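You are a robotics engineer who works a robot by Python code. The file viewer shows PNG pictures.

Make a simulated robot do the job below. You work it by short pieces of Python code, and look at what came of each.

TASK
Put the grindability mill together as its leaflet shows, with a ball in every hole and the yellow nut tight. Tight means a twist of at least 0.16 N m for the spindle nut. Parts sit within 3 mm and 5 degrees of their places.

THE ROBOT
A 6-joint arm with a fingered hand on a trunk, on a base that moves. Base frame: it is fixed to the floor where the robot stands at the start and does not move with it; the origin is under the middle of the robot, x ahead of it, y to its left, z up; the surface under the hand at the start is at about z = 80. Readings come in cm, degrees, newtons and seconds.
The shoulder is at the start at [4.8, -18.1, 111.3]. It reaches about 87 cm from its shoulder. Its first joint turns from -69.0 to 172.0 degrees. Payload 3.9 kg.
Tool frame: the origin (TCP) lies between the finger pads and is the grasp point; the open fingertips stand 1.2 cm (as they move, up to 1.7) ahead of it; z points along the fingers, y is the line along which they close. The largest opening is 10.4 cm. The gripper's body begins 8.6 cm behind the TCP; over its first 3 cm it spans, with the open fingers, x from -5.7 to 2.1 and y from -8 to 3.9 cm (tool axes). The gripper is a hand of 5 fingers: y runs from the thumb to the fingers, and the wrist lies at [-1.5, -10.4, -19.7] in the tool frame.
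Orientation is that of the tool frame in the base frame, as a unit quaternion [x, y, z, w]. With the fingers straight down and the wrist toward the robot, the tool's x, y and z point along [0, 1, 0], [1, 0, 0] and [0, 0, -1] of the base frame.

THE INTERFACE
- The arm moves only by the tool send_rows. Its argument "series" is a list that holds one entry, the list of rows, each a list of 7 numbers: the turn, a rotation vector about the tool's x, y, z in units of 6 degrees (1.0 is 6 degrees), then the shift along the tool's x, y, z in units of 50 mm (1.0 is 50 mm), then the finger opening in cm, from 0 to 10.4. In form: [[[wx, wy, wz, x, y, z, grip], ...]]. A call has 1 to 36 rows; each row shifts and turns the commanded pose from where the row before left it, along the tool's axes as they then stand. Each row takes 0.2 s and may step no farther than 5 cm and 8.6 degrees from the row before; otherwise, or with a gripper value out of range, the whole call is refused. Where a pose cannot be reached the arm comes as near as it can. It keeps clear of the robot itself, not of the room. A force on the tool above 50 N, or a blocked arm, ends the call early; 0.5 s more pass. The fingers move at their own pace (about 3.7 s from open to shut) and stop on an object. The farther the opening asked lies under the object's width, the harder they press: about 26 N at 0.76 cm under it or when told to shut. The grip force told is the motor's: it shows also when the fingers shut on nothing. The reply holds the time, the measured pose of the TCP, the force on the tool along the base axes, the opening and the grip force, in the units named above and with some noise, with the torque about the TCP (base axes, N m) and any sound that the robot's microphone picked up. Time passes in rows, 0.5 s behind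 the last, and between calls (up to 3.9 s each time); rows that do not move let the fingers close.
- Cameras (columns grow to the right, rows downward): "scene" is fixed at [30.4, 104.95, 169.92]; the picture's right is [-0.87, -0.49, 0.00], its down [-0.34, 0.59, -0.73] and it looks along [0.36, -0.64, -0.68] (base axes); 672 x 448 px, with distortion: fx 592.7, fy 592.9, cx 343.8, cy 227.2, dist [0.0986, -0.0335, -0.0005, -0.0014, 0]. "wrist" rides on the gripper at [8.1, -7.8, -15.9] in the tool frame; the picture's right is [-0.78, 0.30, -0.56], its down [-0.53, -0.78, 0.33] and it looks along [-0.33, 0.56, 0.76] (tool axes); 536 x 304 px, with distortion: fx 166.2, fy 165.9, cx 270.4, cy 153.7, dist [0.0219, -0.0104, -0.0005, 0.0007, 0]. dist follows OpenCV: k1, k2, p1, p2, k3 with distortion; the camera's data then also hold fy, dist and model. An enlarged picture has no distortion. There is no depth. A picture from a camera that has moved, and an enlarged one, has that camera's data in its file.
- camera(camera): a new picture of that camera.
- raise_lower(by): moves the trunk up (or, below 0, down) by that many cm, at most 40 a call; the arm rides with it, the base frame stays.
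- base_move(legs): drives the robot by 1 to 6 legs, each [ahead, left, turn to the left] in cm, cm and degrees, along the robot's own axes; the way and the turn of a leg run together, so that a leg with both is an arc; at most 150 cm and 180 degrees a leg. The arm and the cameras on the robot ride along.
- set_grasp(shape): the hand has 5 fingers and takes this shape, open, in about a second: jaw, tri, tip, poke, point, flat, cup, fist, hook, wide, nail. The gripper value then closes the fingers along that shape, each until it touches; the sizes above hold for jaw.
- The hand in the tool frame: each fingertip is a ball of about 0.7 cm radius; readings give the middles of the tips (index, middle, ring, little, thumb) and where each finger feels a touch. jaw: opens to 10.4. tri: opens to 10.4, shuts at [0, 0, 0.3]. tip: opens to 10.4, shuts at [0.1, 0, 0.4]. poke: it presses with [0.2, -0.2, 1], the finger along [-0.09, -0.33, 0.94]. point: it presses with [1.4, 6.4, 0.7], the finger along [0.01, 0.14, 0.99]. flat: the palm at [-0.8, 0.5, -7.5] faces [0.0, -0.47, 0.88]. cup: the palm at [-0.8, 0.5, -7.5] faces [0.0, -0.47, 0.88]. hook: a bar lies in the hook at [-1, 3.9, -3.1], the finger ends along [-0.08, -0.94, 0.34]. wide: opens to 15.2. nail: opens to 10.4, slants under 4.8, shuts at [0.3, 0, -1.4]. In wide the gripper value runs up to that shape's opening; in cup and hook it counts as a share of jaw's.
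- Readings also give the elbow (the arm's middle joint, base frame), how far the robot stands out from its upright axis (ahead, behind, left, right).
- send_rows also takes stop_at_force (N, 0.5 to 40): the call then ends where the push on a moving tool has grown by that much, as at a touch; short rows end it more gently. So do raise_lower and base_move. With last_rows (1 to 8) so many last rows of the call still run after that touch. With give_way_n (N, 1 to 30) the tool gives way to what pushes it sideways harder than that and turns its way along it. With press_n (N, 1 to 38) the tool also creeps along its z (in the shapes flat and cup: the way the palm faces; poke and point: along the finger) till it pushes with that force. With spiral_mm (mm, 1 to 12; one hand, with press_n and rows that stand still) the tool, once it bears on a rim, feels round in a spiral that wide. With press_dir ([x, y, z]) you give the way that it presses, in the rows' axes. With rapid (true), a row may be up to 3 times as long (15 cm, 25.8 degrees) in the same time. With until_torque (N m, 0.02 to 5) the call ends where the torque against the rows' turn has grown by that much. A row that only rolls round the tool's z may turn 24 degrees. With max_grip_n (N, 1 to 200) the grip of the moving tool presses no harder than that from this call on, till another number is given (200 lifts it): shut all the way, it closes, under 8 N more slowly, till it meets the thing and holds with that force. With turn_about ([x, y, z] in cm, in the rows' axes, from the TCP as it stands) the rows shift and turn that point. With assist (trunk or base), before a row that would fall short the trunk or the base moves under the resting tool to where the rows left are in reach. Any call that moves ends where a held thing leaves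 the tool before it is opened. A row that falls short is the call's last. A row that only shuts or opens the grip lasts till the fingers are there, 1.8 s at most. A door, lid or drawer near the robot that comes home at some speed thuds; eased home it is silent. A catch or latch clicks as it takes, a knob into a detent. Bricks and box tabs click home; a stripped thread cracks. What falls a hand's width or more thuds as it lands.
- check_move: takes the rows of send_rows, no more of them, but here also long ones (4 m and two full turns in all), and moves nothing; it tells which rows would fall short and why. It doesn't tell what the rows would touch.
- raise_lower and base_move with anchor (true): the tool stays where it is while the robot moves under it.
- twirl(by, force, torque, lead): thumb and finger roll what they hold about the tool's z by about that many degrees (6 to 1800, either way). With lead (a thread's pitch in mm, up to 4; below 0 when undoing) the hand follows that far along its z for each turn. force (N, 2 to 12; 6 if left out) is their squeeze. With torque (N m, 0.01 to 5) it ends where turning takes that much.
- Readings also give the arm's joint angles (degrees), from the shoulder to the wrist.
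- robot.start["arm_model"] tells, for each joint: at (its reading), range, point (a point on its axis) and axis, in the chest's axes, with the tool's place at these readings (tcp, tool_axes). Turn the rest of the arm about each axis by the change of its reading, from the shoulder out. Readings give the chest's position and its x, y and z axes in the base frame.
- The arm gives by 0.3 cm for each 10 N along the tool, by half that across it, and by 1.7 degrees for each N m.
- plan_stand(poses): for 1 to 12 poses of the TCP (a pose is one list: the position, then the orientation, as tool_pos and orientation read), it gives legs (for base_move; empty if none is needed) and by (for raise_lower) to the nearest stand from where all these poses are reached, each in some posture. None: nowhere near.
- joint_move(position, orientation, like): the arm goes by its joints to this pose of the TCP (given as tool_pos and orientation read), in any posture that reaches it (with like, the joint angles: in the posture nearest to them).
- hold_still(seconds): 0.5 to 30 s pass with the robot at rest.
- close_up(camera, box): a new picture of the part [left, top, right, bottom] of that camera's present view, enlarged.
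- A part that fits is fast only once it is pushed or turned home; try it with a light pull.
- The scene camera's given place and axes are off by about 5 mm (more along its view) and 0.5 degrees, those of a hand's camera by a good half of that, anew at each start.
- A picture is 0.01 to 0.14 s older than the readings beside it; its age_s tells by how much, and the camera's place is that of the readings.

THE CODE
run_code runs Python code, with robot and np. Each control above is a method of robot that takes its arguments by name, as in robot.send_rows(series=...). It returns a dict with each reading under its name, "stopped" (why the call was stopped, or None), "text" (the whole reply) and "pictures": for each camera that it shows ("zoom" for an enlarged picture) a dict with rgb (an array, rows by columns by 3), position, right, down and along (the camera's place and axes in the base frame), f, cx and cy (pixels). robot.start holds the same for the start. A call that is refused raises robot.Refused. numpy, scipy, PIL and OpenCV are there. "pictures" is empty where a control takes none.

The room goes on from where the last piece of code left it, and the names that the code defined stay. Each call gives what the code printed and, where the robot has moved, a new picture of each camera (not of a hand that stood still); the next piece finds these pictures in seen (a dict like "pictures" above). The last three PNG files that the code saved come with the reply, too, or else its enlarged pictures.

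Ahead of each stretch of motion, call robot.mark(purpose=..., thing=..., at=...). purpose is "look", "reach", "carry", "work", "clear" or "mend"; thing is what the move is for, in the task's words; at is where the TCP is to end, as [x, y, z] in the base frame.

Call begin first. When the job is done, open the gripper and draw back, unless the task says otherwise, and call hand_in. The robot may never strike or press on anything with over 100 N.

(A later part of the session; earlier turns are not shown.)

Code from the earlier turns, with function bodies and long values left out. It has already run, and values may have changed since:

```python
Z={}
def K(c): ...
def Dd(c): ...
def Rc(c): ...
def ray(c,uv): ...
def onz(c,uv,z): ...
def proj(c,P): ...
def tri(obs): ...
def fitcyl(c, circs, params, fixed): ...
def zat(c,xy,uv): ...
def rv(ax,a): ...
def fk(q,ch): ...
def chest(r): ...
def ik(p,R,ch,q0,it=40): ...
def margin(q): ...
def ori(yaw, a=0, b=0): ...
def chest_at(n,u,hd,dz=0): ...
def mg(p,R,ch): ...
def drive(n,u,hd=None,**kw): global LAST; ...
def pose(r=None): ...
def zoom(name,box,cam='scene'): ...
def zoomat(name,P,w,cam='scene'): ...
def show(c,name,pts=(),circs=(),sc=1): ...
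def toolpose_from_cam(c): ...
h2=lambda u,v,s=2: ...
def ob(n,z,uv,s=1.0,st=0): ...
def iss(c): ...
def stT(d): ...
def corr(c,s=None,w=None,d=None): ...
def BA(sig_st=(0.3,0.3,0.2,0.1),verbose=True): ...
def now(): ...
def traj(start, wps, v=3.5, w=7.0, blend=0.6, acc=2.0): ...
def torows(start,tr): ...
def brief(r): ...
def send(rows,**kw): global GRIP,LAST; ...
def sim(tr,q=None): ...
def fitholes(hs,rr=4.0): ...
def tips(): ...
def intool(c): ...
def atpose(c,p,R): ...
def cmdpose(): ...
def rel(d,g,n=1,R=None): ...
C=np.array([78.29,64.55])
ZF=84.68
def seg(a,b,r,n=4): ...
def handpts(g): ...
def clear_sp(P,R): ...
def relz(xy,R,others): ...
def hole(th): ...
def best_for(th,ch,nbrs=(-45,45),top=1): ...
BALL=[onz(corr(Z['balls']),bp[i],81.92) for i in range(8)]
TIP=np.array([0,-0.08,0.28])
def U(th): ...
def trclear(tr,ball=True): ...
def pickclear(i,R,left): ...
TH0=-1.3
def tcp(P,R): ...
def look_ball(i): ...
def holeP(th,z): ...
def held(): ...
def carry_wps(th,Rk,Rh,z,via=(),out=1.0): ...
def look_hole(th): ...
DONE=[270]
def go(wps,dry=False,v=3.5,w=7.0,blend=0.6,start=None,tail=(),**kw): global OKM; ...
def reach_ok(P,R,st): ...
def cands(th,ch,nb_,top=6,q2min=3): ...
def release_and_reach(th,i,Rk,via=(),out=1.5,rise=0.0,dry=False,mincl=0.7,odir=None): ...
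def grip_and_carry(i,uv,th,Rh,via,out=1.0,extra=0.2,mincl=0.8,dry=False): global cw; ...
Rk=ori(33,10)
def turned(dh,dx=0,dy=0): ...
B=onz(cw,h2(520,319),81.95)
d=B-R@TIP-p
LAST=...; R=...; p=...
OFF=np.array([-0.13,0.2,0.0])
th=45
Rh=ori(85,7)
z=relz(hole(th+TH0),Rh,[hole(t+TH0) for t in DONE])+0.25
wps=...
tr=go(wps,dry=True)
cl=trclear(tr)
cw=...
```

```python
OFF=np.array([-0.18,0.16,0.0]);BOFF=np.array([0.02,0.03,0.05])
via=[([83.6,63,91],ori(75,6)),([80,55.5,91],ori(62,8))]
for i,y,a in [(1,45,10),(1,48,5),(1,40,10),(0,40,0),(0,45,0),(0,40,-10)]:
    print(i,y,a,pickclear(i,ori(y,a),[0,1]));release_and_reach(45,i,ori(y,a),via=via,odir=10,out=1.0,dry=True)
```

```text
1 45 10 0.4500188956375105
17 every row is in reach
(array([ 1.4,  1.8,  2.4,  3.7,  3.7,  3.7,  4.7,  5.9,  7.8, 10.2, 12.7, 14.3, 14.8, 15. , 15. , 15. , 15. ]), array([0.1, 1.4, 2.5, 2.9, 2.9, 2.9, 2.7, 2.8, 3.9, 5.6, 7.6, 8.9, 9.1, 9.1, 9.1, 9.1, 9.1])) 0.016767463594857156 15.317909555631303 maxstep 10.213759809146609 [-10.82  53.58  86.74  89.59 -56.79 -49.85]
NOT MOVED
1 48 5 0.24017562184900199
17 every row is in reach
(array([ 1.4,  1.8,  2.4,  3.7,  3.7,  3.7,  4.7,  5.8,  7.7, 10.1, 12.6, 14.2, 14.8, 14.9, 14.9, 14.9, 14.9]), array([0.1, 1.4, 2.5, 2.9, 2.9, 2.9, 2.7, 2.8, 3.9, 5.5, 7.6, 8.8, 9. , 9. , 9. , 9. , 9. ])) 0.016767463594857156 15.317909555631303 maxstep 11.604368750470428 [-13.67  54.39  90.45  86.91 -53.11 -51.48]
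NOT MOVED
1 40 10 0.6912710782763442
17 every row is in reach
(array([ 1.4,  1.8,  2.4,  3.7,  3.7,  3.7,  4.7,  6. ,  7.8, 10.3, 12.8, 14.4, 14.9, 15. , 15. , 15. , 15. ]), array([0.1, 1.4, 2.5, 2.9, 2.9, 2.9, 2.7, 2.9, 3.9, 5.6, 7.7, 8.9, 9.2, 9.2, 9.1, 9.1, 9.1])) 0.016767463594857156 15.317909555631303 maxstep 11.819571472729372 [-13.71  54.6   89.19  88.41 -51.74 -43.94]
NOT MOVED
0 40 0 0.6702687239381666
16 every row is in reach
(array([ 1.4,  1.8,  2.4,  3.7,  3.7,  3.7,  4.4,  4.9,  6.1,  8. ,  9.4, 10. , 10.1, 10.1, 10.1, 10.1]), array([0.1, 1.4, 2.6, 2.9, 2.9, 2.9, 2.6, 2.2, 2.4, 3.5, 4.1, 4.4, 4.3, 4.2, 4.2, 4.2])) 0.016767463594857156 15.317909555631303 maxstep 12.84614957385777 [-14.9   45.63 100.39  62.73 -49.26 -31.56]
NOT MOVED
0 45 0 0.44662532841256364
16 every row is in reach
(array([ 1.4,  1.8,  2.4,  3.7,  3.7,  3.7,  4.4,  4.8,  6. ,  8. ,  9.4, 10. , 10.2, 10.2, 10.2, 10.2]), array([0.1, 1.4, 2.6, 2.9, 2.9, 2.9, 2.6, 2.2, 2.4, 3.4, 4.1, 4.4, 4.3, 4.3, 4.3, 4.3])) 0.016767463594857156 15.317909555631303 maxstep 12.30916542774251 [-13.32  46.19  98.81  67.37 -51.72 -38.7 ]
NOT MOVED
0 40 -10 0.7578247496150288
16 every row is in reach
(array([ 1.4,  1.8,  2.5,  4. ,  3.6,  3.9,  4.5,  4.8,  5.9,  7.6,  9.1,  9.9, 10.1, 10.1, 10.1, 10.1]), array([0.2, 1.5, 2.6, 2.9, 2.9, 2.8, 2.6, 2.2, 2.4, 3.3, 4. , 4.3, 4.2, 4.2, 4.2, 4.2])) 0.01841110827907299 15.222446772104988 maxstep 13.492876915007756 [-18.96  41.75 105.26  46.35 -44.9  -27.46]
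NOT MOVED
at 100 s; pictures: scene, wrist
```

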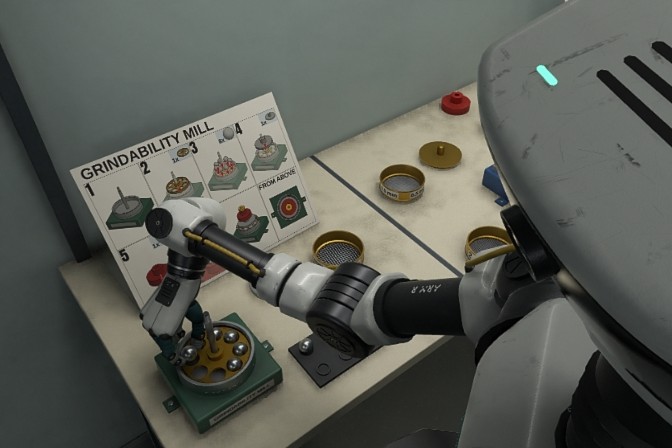

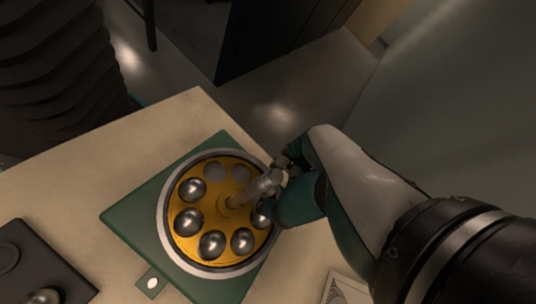

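```python
Rk=ori(41,10)
cw=release_and_reach(45,1,Rk,via=via,odir=10,out=1.0)
```

```text
17 every row is in reach
(array([ 1.4,  1.8,  2.4,  3.7,  3.7,  3.7,  4.7,  6. ,  7.8, 10.3, 12.8, 14.3, 14.9, 15. , 15. , 15. , 15. ]), array([0.1, 1.4, 2.5, 2.9, 2.9, 2.9, 2.7, 2.9, 3.9, 5.6, 7.6, 8.9, 9.2, 9.1, 9.1, 9.1, 9.1])) 0.016767463594857156 15.317909555631303 maxstep 11.500299952239246 [-13.14  54.41  88.7   88.72 -52.74 -45.17]
clock: 101.1; tool_pos: [81.01, 67.54, 87.96]; wrist_force: [-1.0, 0.5, 0.5]; mean force: [-0.26, -0.09, 0.37]; ft_torque: [-0.01, -0.01, -0.01]; finger_gap: 2.93; grasp_force: 0.1; touch: [[-0.53, 2.09, 1.08], -, -, -, [-0.53, -2.49, 1.21]]; joint angles: [39.5, 16.8, 0.0, 57.0, 50.9, -98.6, -77.5]; joints allow a turn about the tool's z of: [200.0, -20.0] | tips [0.12, 2.04, 0.35] [0.07, -2.29, 0.27] | stopped None
clock: 105.8; tool_pos: [65.71, 48.85, 82.37]; wrist_force: [-0.1, 0.1, 0.5]; ft_torque: [-0.02, 0.03, 0.03]; finger_gap: 3.82; grasp_force: 0.1; joint angles: [-14.2, 55.3, 0.0, 90.5, 88.3, -51.7, -43.7]; joints allow a turn about the tool's z of: [160.0, -80.0] | tips [0.02, 2.53, 0.45] [0.0, -2.63, 0.37] | stopped None
cmd [65.7  48.83 82.28] cam [65.71 48.76 82.25] read [65.71 48.85 82.37]
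at 106 s; pictures: scene, wrist, a.png, b.png, c.png
```

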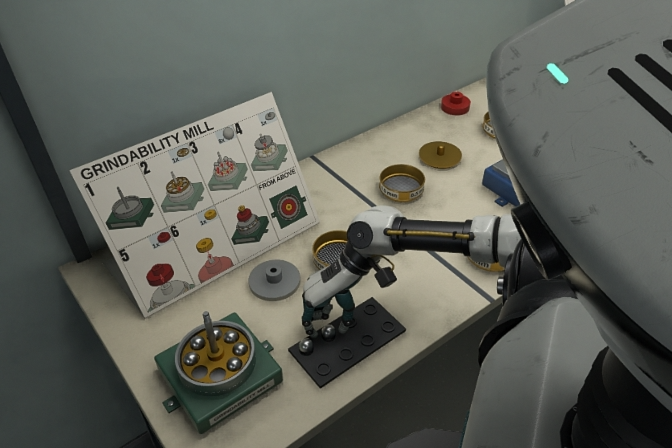

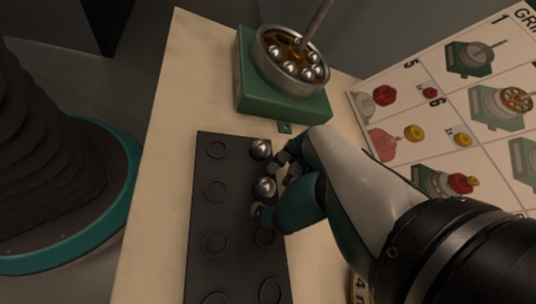

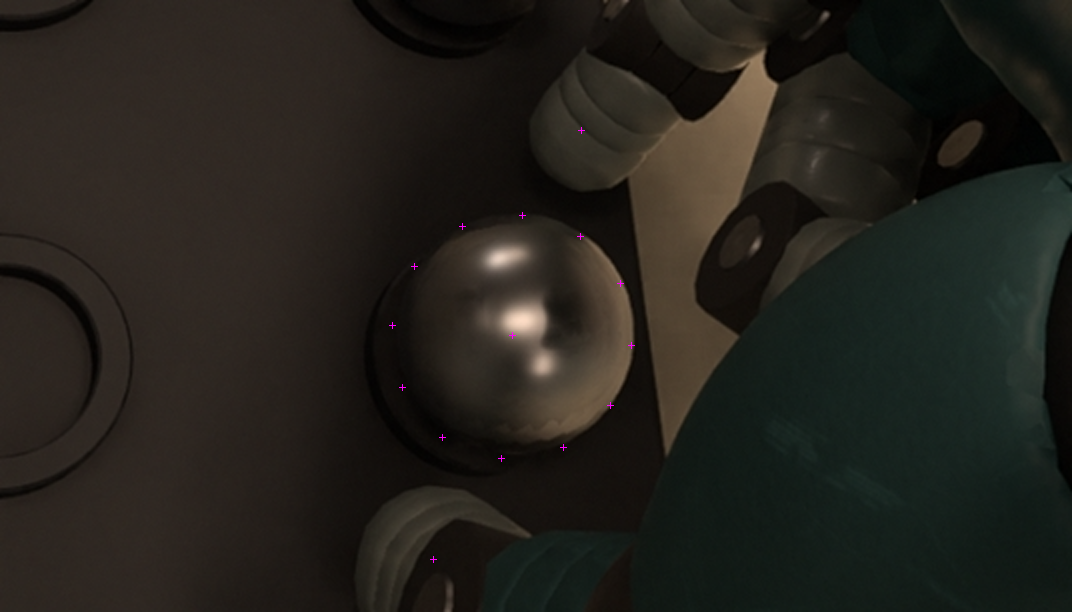

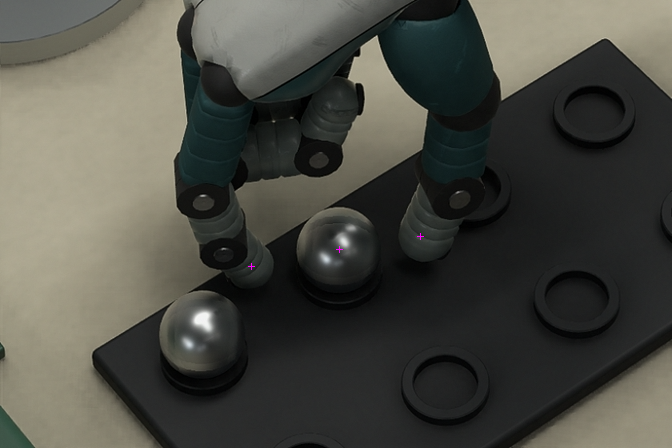

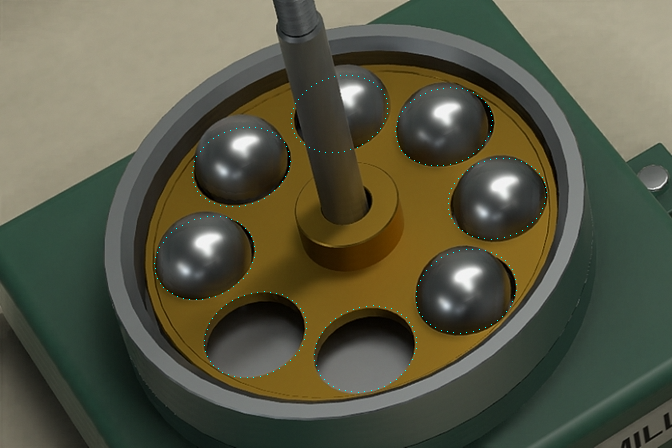

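```python
for y,a in [(45,-22),(48,-24),(44,-20)]:
    grip_and_carry(1,(515,333),90,ori(y,a),via=[([67,53,89.5],ori(45,2)),([71,65,91],ori(52,-20)),([75,69,91],ori(y+3,a))],extra=0.25,out=0.5,dry=True)
```

```text
corr [-0.04 -0.02 -0.05]
z 87.79664020409724
15 every row is in reach
(array([15. , 15. , 14.4, 12.7, 10.3,  7.8,  5.8,  3.1,  1.8,  1.9,  1.6,  1.6,  1.3,  1.3,  1.3]), array([ 9.1,  9.1,  8.6,  7.6,  6.3,  4.6,  2.9,  2.6,  2.4,  2.5,  2.3,  1.6,  0.4, -0.4, -0.7])) 0.016632302084951273 23.305683290651174 q2min 4.715240262076389
NOT MOVED
corr [-0.04 -0.02 -0.05]
z 87.79903236917146
15 every row is in reach
(array([15. , 15. , 14.4, 12.7, 10.3,  7.9,  5.8,  3.1,  1.9,  2.1,  1.9,  1.8,  1.5,  1.4,  1.4]), array([ 9.1,  9.1,  8.6,  7.6,  6.3,  4.6,  2.9,  2.6,  2.4,  2.5,  2.3,  1.6,  0.4, -0.4, -0.7])) 0.018363693872753713 23.298775162736604 q2min 5.031163589810446
NOT MOVED
corr [-0.04 -0.02 -0.05]
z 87.79601303496956
15 every row is in reach
(array([15. , 15. , 14.4, 12.7, 10.3,  7.8,  5.8,  3.1,  1.7,  1.7,  1.5,  1.5,  1.2,  1.1,  1.1]), array([ 9.1,  9.1,  8.6,  7.6,  6.3,  4.6,  2.9,  2.6,  2.4,  2.5,  2.3,  1.6,  0.4, -0.4, -0.7])) 0.016632302084951273 23.316236473206743 q2min 5.400293202313643
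NOT MOVED
at 106 s; pictures: scene, wrist
```

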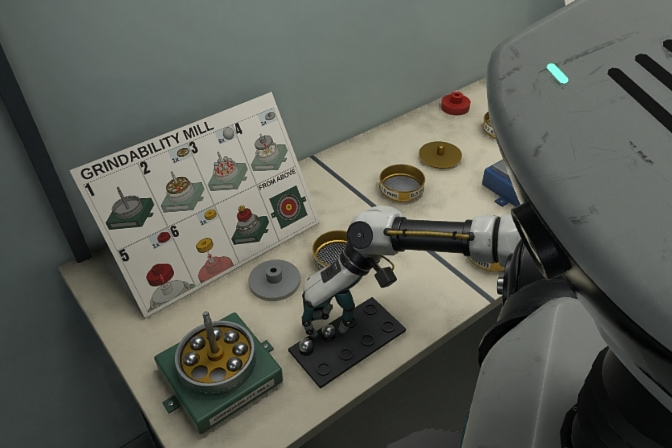

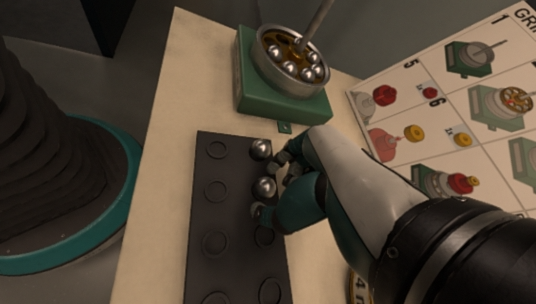

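```python
via7=[([66.5,53,89.5],ori(46,2)),([69.8,65,91],ori(54,-21)),([74.5,69.5,91],ori(52,-24))]
grip_and_carry(1,(515,333),90,ori(48,-24),via=via7,extra=0.25,out=0.7)
```

```text
corr [-0.04 -0.02 -0.05]
z 87.79903236917146
15 every row is in reach
(array([15. , 15. , 14.3, 12.6, 10.4,  8.2,  5.7,  3.7,  2.9,  2.8,  2.3,  2. ,  1.5,  1.4,  1.4]), array([ 9.1,  9.1,  8.6,  7.7,  6.4,  4.7,  3.2,  2.9,  2.5,  2.5,  2.3,  1.7,  0.5, -0.4, -0.7])) 0.019706998840691974 21.220791433630666 q2min 4.715894269492907
clock: 107.9; tool_pos: [65.69, 48.79, 82.24]; wrist_force: [-0.1, 0.5, 0.5]; mean force: [0.02, 0.1, 0.18]; ft_torque: [-0.03, -0.01, -0.03]; finger_gap: 2.16; grasp_force: 9.3; touch: [[-0.02, 1.2, 0.37], -, -, -, [0.05, -1.33, 0.19]]; joint angles: [-14.2, 55.1, 0.0, 90.5, 88.2, -51.7, -43.8]; joints allow a turn about the tool's z of: [160.0, -80.0] | tips [-0.03, 1.71, 0.38] [0.07, -1.79, 0.27] | stopped None
clock: 111.5; tool_pos: [78.04, 68.65, 87.98]; wrist_force: [0.1, -0.1, -0.1]; ft_torque: [0.01, 0.01, 0.01]; finger_gap: 2.19; grasp_force: 9.2; touch: [[0.12, 1.15, 0.32], -, -, -, [0.04, -1.27, 0.16]]; joint angles: [5.1, 5.5, 0.0, 104.1, 13.0, -66.8, -46.2]; joints allow a turn about the tool's z of: [20.0, -100.0] | tips [-0.03, 1.71, 0.38] [0.07, -1.79, 0.27] | stopped None
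cmd [78.15 68.74 87.99] cam [78.13 68.7  88.01] read [78.04 68.65 87.98]
pinch centre - hole [ 0.01  0.01 87.69]
at 111 s; pictures: scene, wrist, a.png, b.png
```

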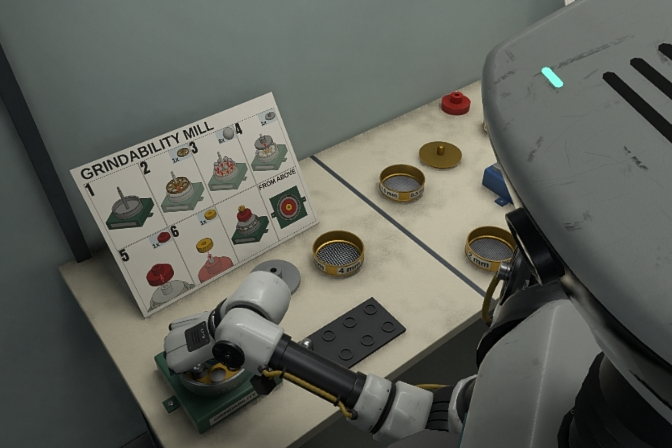

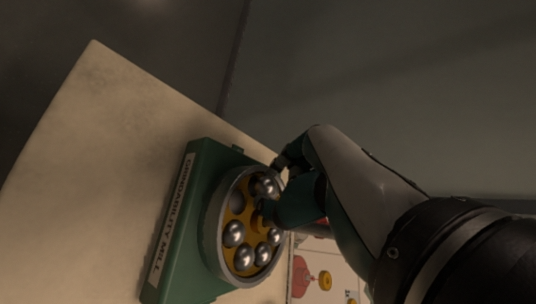

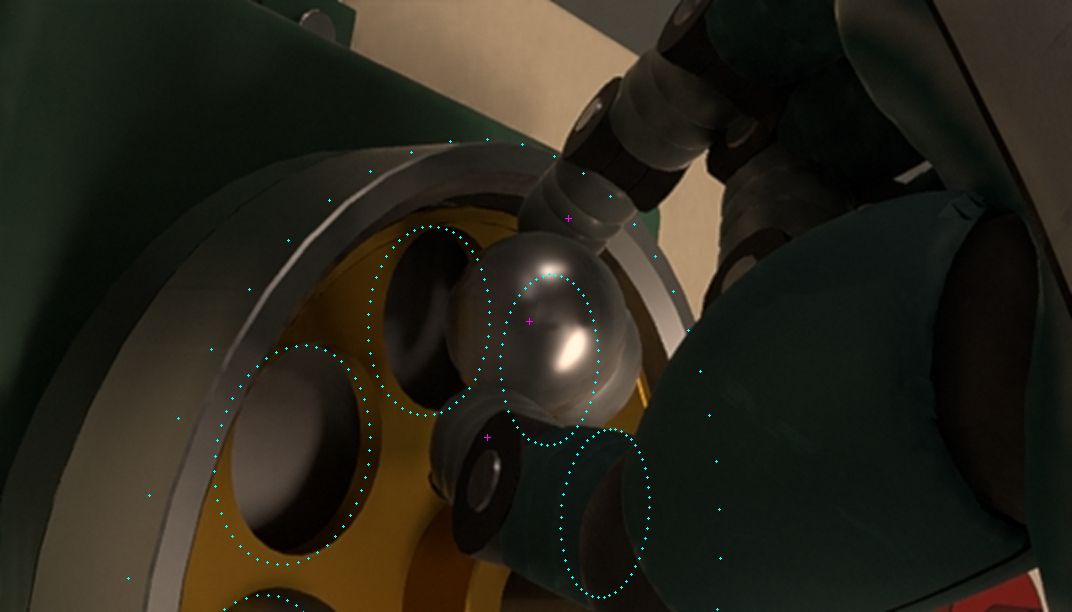

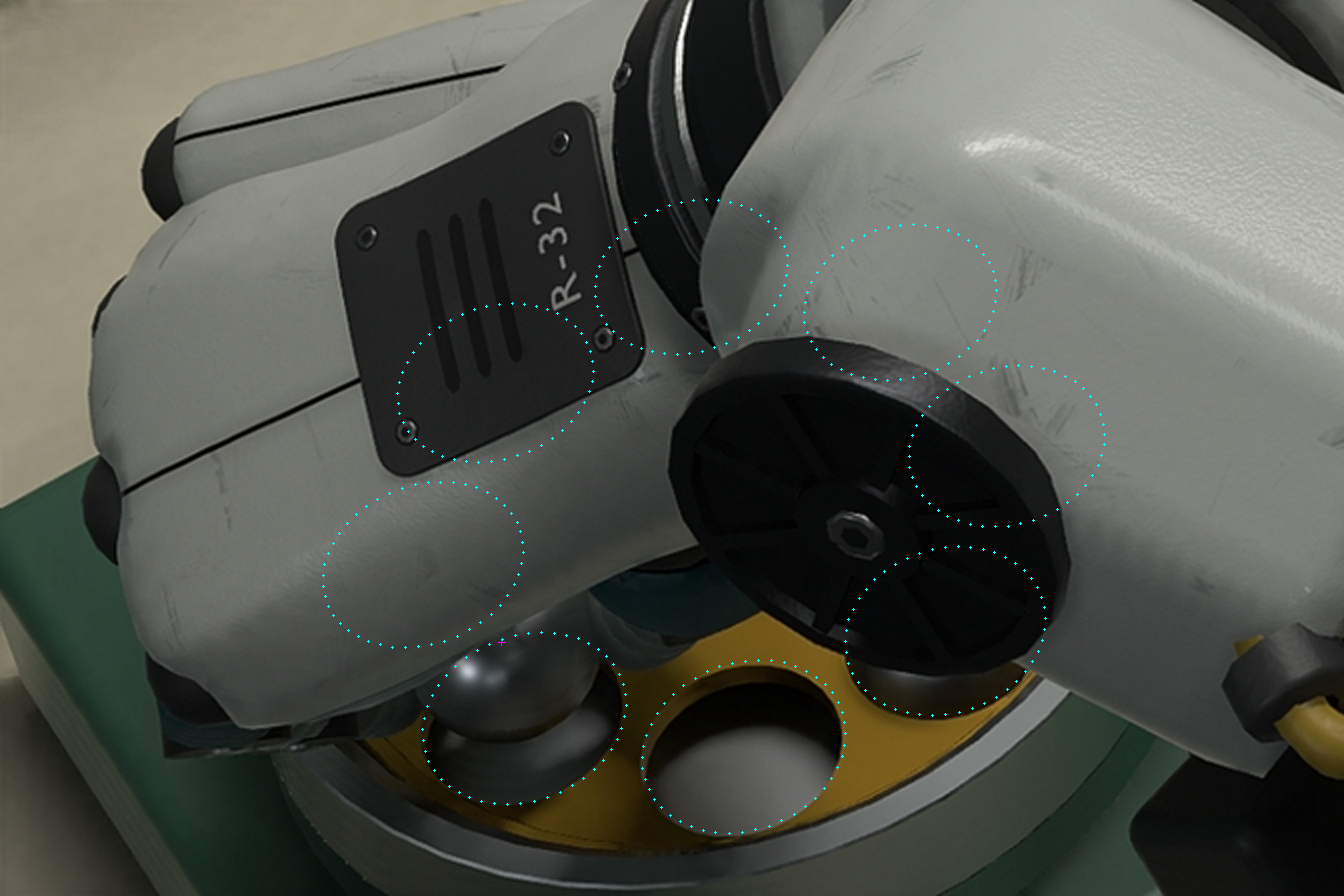

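```python
Rk=ori(52,-10)
cw=release_and_reach(90,0,Rk,via=[([74.5,69.5,91],ori(52,-24)),([69.8,65,91],ori(54,-21))],odir=120,out=1.0)
```

```text
15 every row is in reach
(array([ 1.5,  1.7,  2.1,  2.6,  2.9,  3.3,  4.5,  6.7,  8.4,  9.6, 10.2, 10.4, 10.4, 10.4, 10.4]), array([0.1, 1.3, 2.5, 2.9, 2.9, 2.7, 2.2, 2.4, 3.5, 4.2, 4.6, 4.5, 4.5, 4.5, 4.5])) 0.009000140283395386 21.80901940244226 maxstep 10.96370551408295 [-16.61  45.22 102.59  60.95 -47.52 -45.27]
clock: 112.8; tool_pos: [78.03, 68.62, 88.02]; wrist_force: [-0.1, -0.8, 1.6]; mean force: [0.04, -0.09, -0.27]; ft_torque: [-0.02, 0.01, -0.02]; finger_gap: 3.05; grasp_force: 0.1; joint angles: [5.1, 5.5, 0.0, 104.2, 13.0, -66.8, -46.1]; joints allow a turn about the tool's z of: [20.0, -100.0] | tips [0.05, 2.24, 0.4] [0.02, -2.28, 0.3] | stopped None
clock: 116.1; tool_pos: [67.55, 53.71, 82.26]; wrist_force: [-0.2, -0.4, 0.1]; ft_torque: [0.01, 0.0, -0.01]; finger_gap: 3.75; grasp_force: 0.0; joint angles: [-17.6, 45.0, 0.0, 104.3, 58.7, -47.1, -43.3]; joints allow a turn about the tool's z of: [190.0, -90.0] | tips [-0.06, 2.57, 0.39] [0.05, -2.79, 0.31] | stopped None
cmd [67.44 53.55 82.26] cam [67.61 53.67 82.31] read [67.55 53.71 82.26]
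at 116 s; pictures: scene, wrist, a.png, b.png, c.png
```

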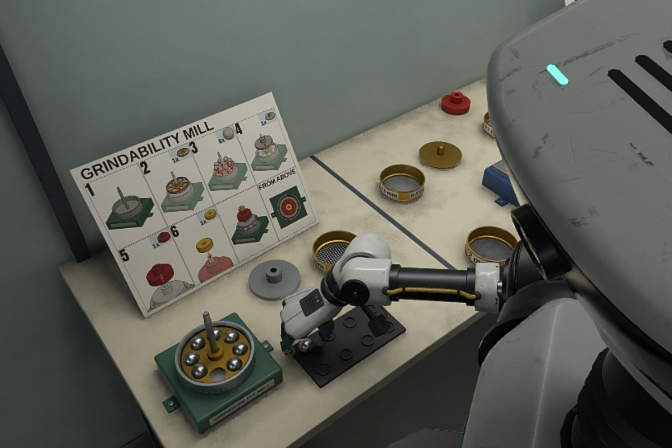

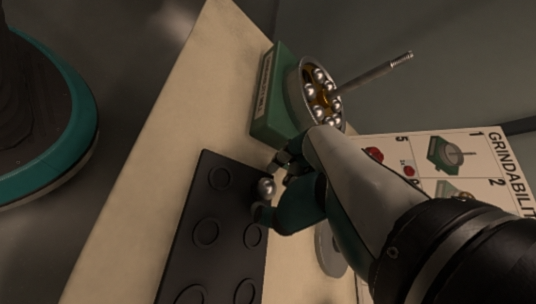

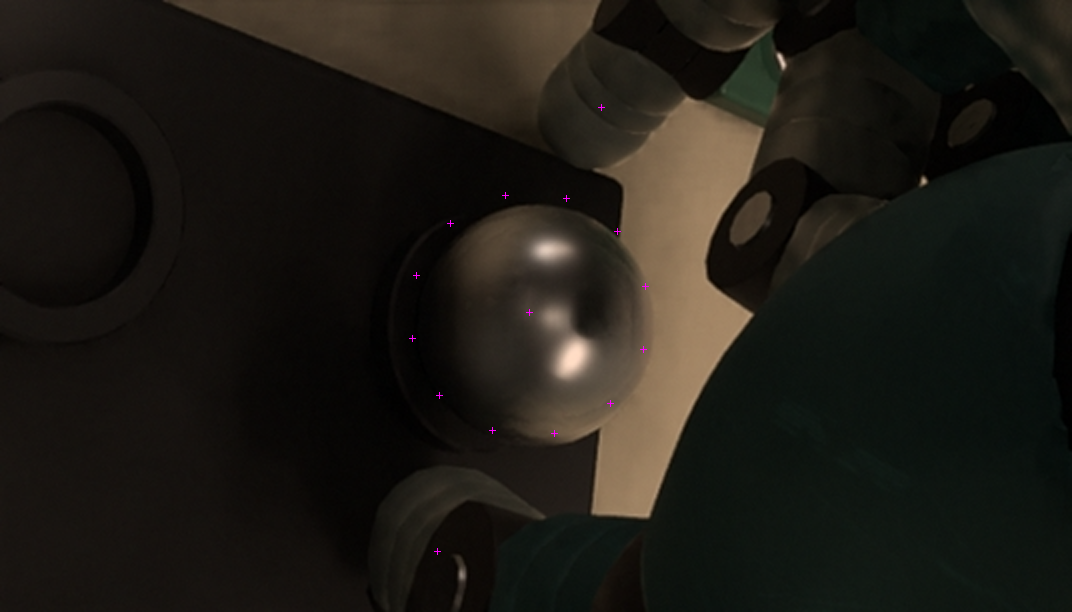

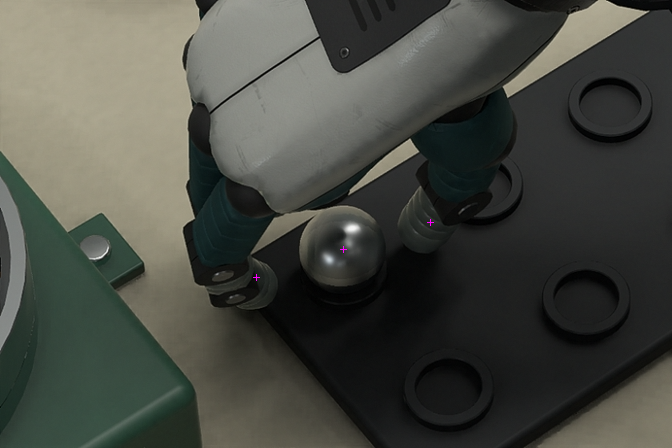

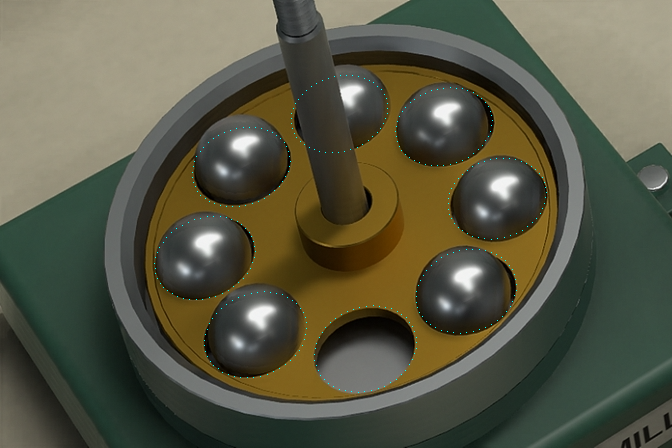

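```python
grip_and_carry(0,(534,325),135,ori(54,-29),via=[([67.8,56.5,89.5],ori(53,-16)),([70.5,65,91],ori(55,-27))],extra=0.22,out=0.8)
```

```text
corr [ 0.05 -0.2  -0.03]
z 88.0274724501795
12 every row is in reach
(array([10.4, 10.4, 10. ,  9. ,  7.1,  4.6,  3.3,  2.6,  2.1,  1.5,  1.4,  1.4]), array([ 4.5,  4.5,  4.4,  4.3,  3.5,  2.6,  2.5,  2.4,  1.9,  0.8, -0.2, -0.5])) 0.017337129046475604 21.279202272376565 q2min 7.71201100522606
clock: 117.4; tool_pos: [67.62, 53.43, 82.29]; wrist_force: [-0.4, 0.9, 0.1]; mean force: [0.19, -0.15, 0.13]; ft_torque: [0.02, -0.02, -0.02]; finger_gap: 2.25; grasp_force: 8.7; touch: [[0.1, 1.26, 0.35], -, -, -, [0.0, -1.45, 0.21]]; joint angles: [-17.6, 45.3, 0.0, 104.0, 59.1, -46.9, -43.6]; joints allow a turn about the tool's z of: [190.0, -90.0] | tips [0.04, 1.67, 0.43] [0.04, -1.9, 0.29] | stopped None
clock: 120.3; tool_pos: [75.43, 67.75, 88.32]; wrist_force: [0.5, -0.1, -0.8]; ft_torque: [0.03, -0.01, -0.02]; finger_gap: 1.99; grasp_force: 9.0; touch: [[-0.02, 1.06, 0.24], -, -, -, [-0.09, -1.37, 0.35]]; joint angles: [-1.8, 7.8, 0.0, 110.9, 15.9, -63.6, -52.9]; joints allow a turn about the tool's z of: [20.0, -90.0] | tips [-0.01, 1.58, 0.42] [0.04, -1.9, 0.29] | stopped None
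cmd [75.35 67.75 88.28] cam [75.46 67.61 88.26] read [75.43 67.75 88.32]
pinch centre - hole [ 0.04  0.   87.97]
at 120 s; pictures: scene, wrist, a.png, b.png
```

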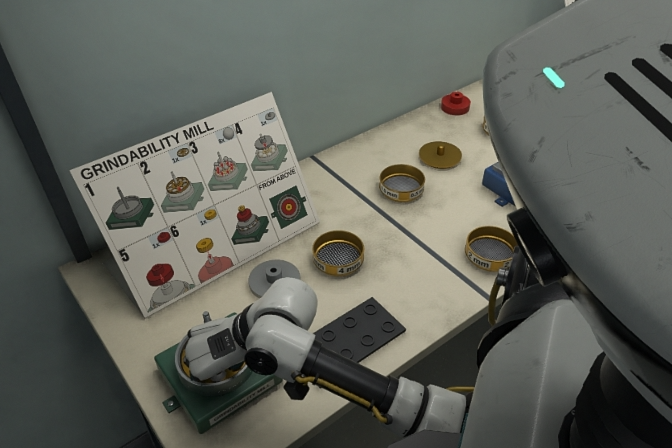

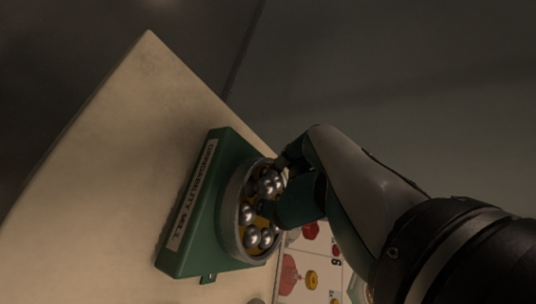

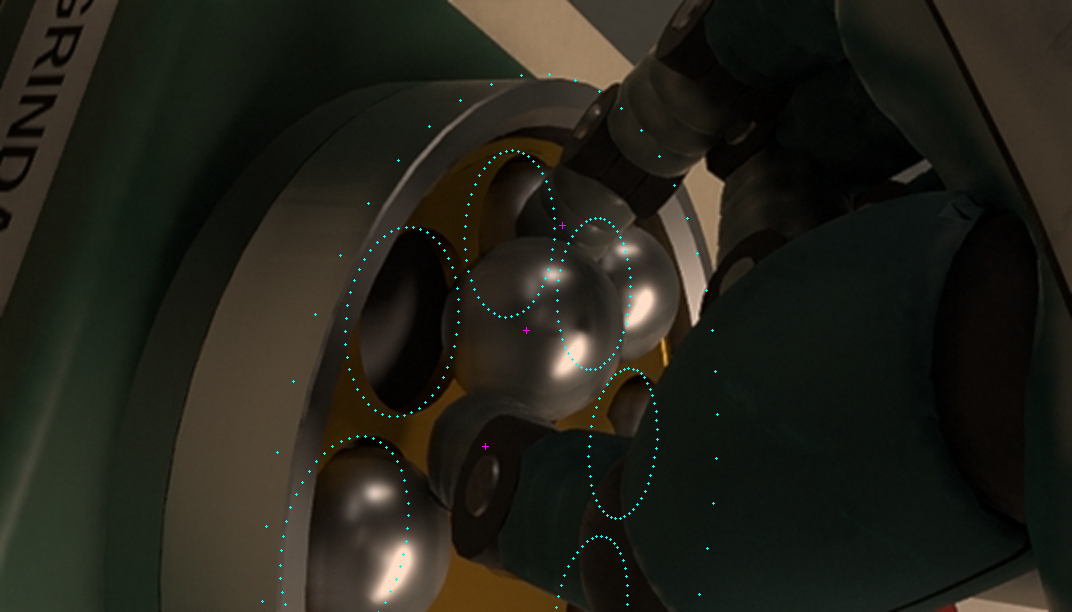

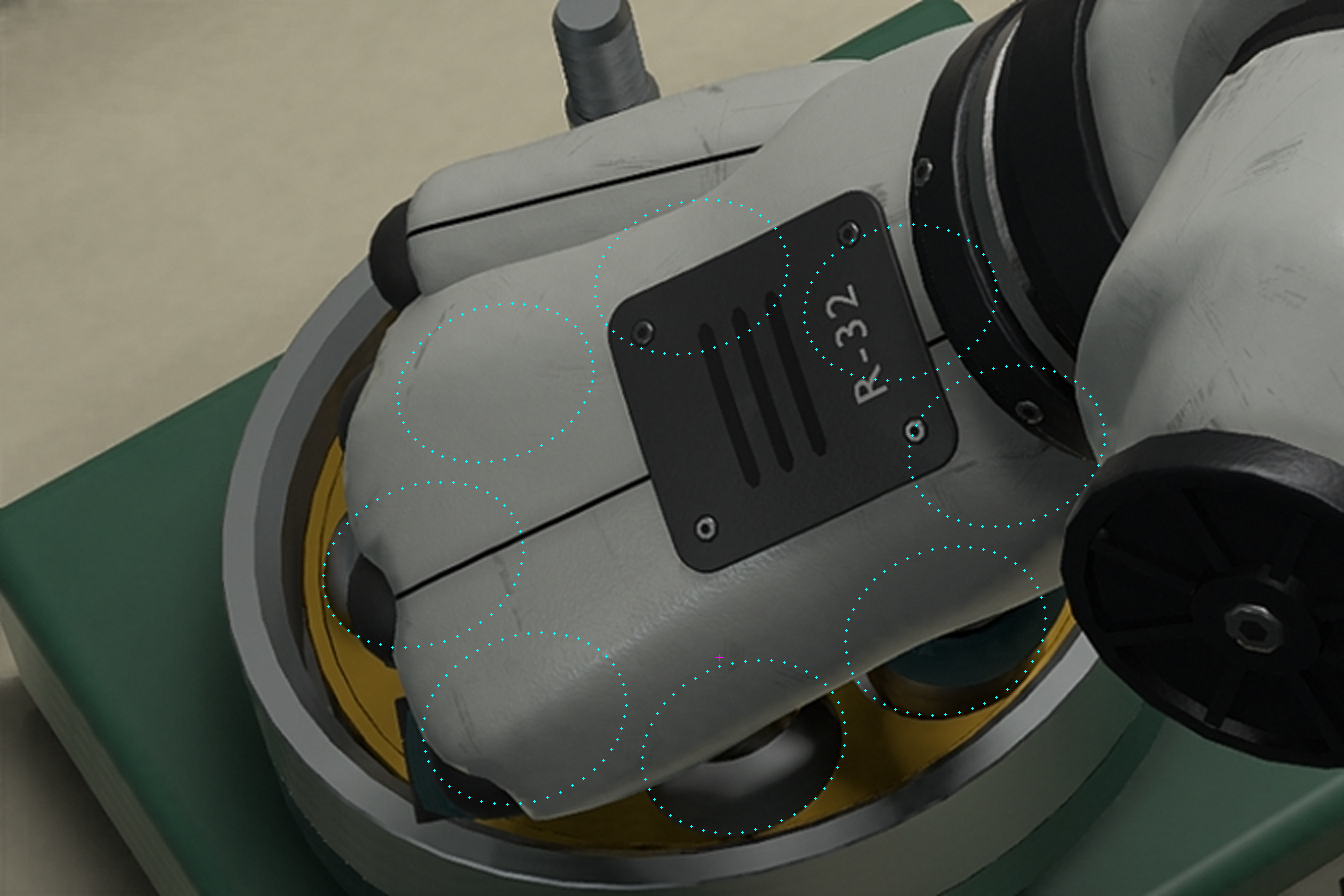

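```python
GR=np.r_[onz(corr(Z['grey']),(323,151),83.25)];print(GR)
p,Rh=cmdpose();od=U(150);Rg=ori(15,6)
wps=[(np.r_[p[:2],89.6]+0.3*od,Rh,3.1,1.5),(np.r_[p[:2],91.3]+1.8*od,Rh,3.1,2.2),(np.array([69.8,63.5,91.5]),ori(52,-22),3.5),(np.array([70.5,54,91.5]),ori(40,-10),4),(np.array([76,47,91.5]),ori(28,0),4.5)]
tr=go(wps,dry=True);cl=trclear(tr,False);print(cl)
if OKM and cl[0].min()>1:
    robot.mark(purpose='clear',thing='ball',at=wps[-1][0].round(1).tolist())
    send(rel([0,0,0],3.1));DONE.append(135)
    go(wps)
    robot.mark(purpose='reach',thing='grey grinding ring',at=(GR+OFF+[0,0,-0.4]).round(1).tolist())
    LAST=robot.set_grasp(shape='tri');GRIP=10.4;brief(LAST);print(LAST['fingertips'])
    show(corr(zoomat('sm',np.r_[C,87],110)),'c',[],[(holeP(t,ZF+1.24),1.35) for t in range(0,360,45)])
    show(corr(zoomat('sg',GR,110)),'b',[GR],[(GR,1.56)])
```

```text
[82.49 41.91 83.25]
11 every row is in reach
(array([ 1.5,  2.1,  2.7,  2.4,  3.5,  5.2,  6.3,  8.2, 10.6, 13. , 14. ]), array([0.4, 1.6, 2.7, 3. , 3.1, 3.2, 4. , 5.4, 7.1, 9. , 9.9]))
clock: 121.6; tool_pos: [75.37, 67.85, 88.26]; wrist_force: [1.4, 1.2, 2.6]; mean force: [0.69, 1.16, 0.59]; ft_torque: [-0.04, -0.01, -0.02]; finger_gap: 2.91; grasp_force: 0.1; touch: [-, -, -, -, [0.33, -2.6, 1.21]]; joint angles: [-1.8, 7.8, 0.0, 110.9, 15.9, -63.6, -52.9]; joints allow a turn about the tool's z of: [20.0, -90.0] | tips [-0.07, 2.12, 0.36] [0.06, -2.32, 0.39] | stopped None
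clock: 125.0; tool_pos: [76.1, 46.91, 91.48]; wrist_force: [0.0, -0.3, 0.4]; ft_torque: [0.01, 0.03, 0.0]; finger_gap: 4.46; grasp_force: 0.0; joint angles: [-1.0, 54.0, 0.0, 94.7, 64.9, -56.3, -18.4]; joints allow a turn about the tool's z of: [150.0, -80.0] | tips [-0.02, 3.03, 0.36] [-0.01, -2.93, 0.28] | stopped None
clock: 125.9; tool_pos: [76.08, 46.95, 91.48]; wrist_force: [-0.3, 0.3, 0.5]; ft_torque: [0.01, -0.01, -0.03]; finger_gap: 9.52; grasp_force: 0.0; joint angles: [-1.1, 54.0, 0.0, 94.9, 64.7, -56.2, -18.3] | tips [0.76, 5.48, 0.43] [-0.03, -5.86, 0.09] | stopped None
[[0.76, 5.48, 0.43], [-0.85, 5.53, 0.41], [-2.42, -0.69, -5.51], [-3.64, -0.73, -6.24], [-0.03, -5.86, 0.09]]
at 127 s; pictures: scene, wrist, c.png, b.png
```

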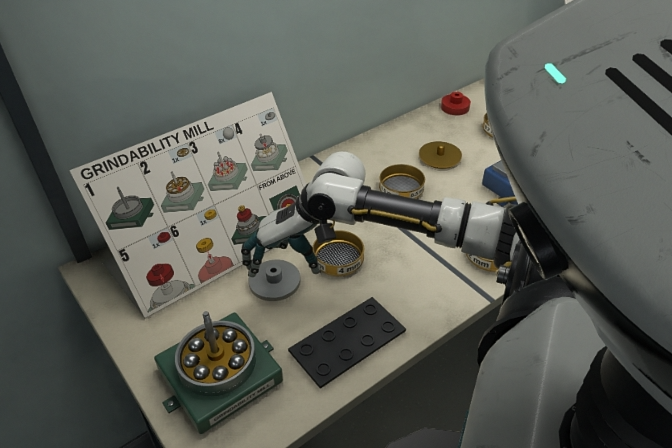

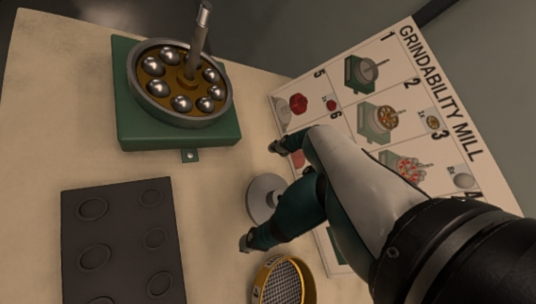

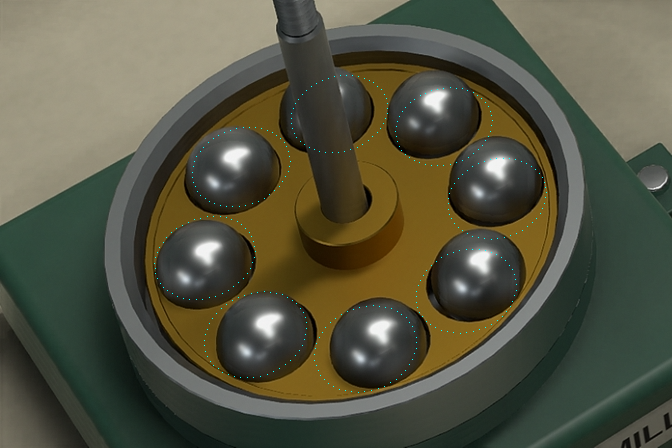

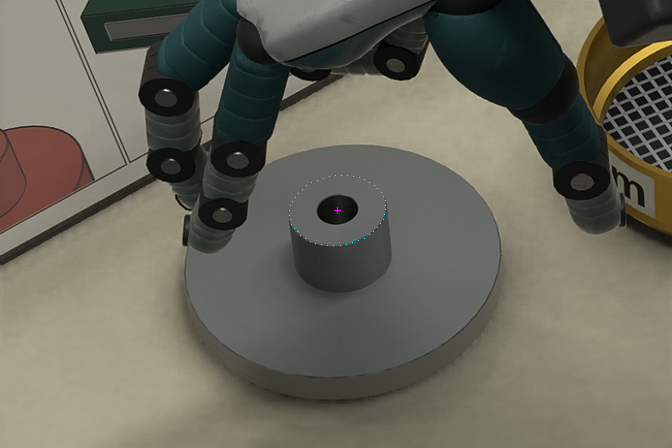

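```python
TIP3=np.array([-0.03,-0.15,0.35]);Rg=ori(15,6)
tgt=np.r_[GR[:2],82.45]+OFF-Rg@TIP3
r=go([(tgt+[-1,1,5],Rg,5.2,1.3),(tgt+[0,0,2.5],Rg,4.8,1.2),(tgt,Rg,4.8,1.0)])
def look_hub(top,rs,w=120,ws=100):
    p,R=cmdpose();print('cmd',p,'cam',now()[0],'read',pose()[0],LAST['fingertips'])
    ft=p+np.array(LAST['fingertips'])@R.T;pts=[ft[0],ft[1],ft[4]]
    cw=atpose(zoomat('wh',top,w,'wrist'),p,R);show(cw,'a',pts,[(top+OFF+[0,0,dz],r_) for dz,r_ in rs],sc=2)
    cs=corr(zoomat('sh',top,ws));show(cs,'b',[q-OFF for q in pts],[(top+[0,0,dz],r_) for dz,r_ in rs],sc=2)
    return cw,cs
cw,cs=look_hub(GR,[(0,.66),(0,1.56),(-2.28,5.16)])
```

```text
clock: 133.6; tool_pos: [82.36, 42.04, 82.89]; wrist_force: [1.1, -0.8, -0.1]; ft_torque: [-0.01, 0.03, 0.0]; finger_gap: 4.75; grasp_force: 0.1; joint angles: [25.0, 38.6, 0.0, 52.2, 60.4, -55.5, -35.8]; joints allow a turn about the tool's z of: [110.0, -10.0] | tips [0.94, 3.15, 0.34] [0.02, -3.23, 0.22] | stopped None
cmd [82.36 42.07 82.77] cam [82.46 42.08 82.9 ] read [82.36 42.04 82.89] [[0.94, 3.15, 0.34], [-0.89, 3.11, 0.43], [-2.42, -0.69, -5.51], [-3.64, -0.73, -6.24], [0.02, -3.23, 0.22]]
at 134 s; pictures: scene, wrist, a.png, b.png
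```

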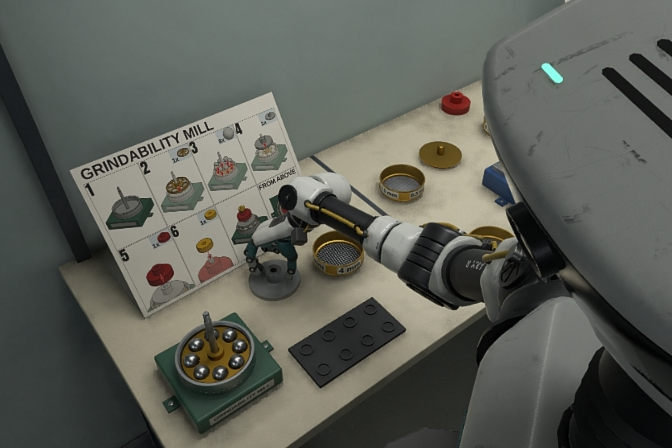

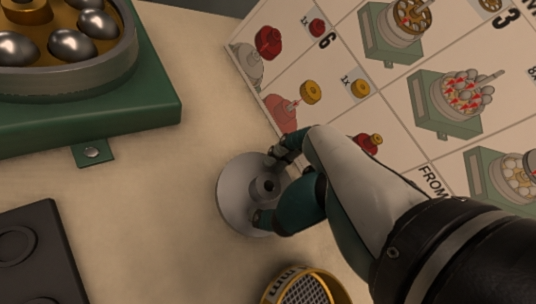

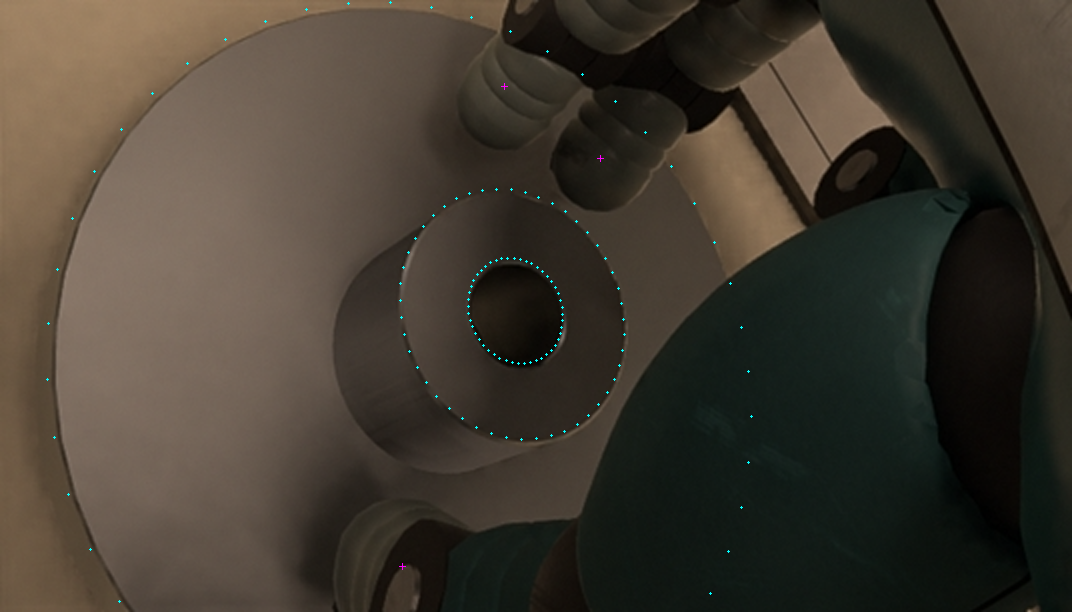

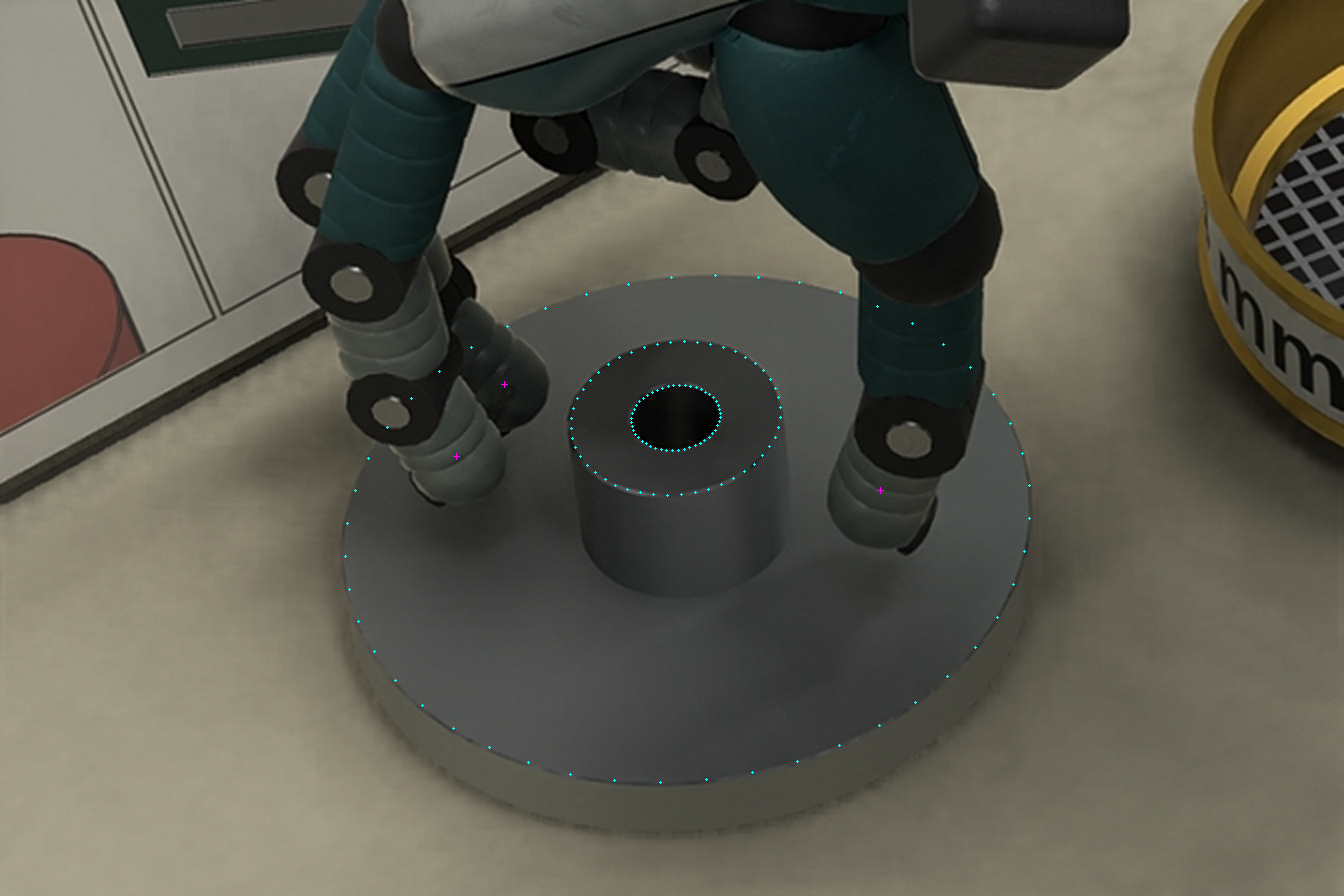

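```python
send(rel([0,0,-0.1],1.8)+rel([0,0,0],1.8,4),max_grip_n=30)
if 2.3<LAST['finger_gap']<3.2 and LAST['grasp_force']>15:
    robot.mark(purpose='carry',thing='grey grinding ring',at=[78.1,64.7,90.0])
    p,R=cmdpose()
    go([(p+[0,0,1.2],Rg,1.8,0.7),(p+[0,0,3.5],Rg,1.8,1.3)])
    cw,cs=look_hub(GR+[0,0,3.3],[(0,.66),(0,1.56),(-2.28,5.16)],w=140)
```

```text
clock: 135.1; tool_pos: [82.33, 42.24, 82.81]; wrist_force: [-2.2, 0.5, 0.6]; mean force: [-1.37, -0.43, 0.41]; ft_torque: [-0.06, 0.0, 0.02]; finger_gap: 2.41; grasp_force: 21.7; touch: [[0.55, 1.52, 0.34], [-0.8, 1.54, 0.27], -, -, [0.03, -1.5, 0.2]]; joint angles: [25.2, 38.5, 0.0, 51.8, 60.5, -55.3, -36.2]; joints allow a turn about the tool's z of: [110.0, -10.0] | tips [0.76, 1.92, 0.43] [-0.05, -1.91, 0.22] | stopped None
clock: 136.8; tool_pos: [82.33, 41.89, 86.16]; wrist_force: [-0.4, 0.9, -8.2]; ft_torque: [-0.04, 0.05, -0.02]; finger_gap: 2.39; grasp_force: 20.6; touch: [[0.69, 1.6, 0.33], [-0.67, 1.69, 0.3], -, -, [-0.01, -1.47, 0.4]]; joint angles: [21.4, 41.6, 0.0, 61.6, 60.3, -58.4, -28.7]; joints allow a turn about the tool's z of: [120.0, -20.0] | tips [0.83, 1.93, 0.4] [0.01, -1.9, 0.21] | stopped None
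cmd [82.33 42.11 86.22] cam [82.33 42.02 86.12] read [82.33 41.89 86.16] [[0.83, 1.93, 0.4], [-0.87, 2.01, 0.36], [-2.54, -0.37, -6.51], [-3.75, -0.48, -7.0], [0.01, -1.9, 0.21]]
at 137 s; pictures: scene, wrist, a.png, b.png
```

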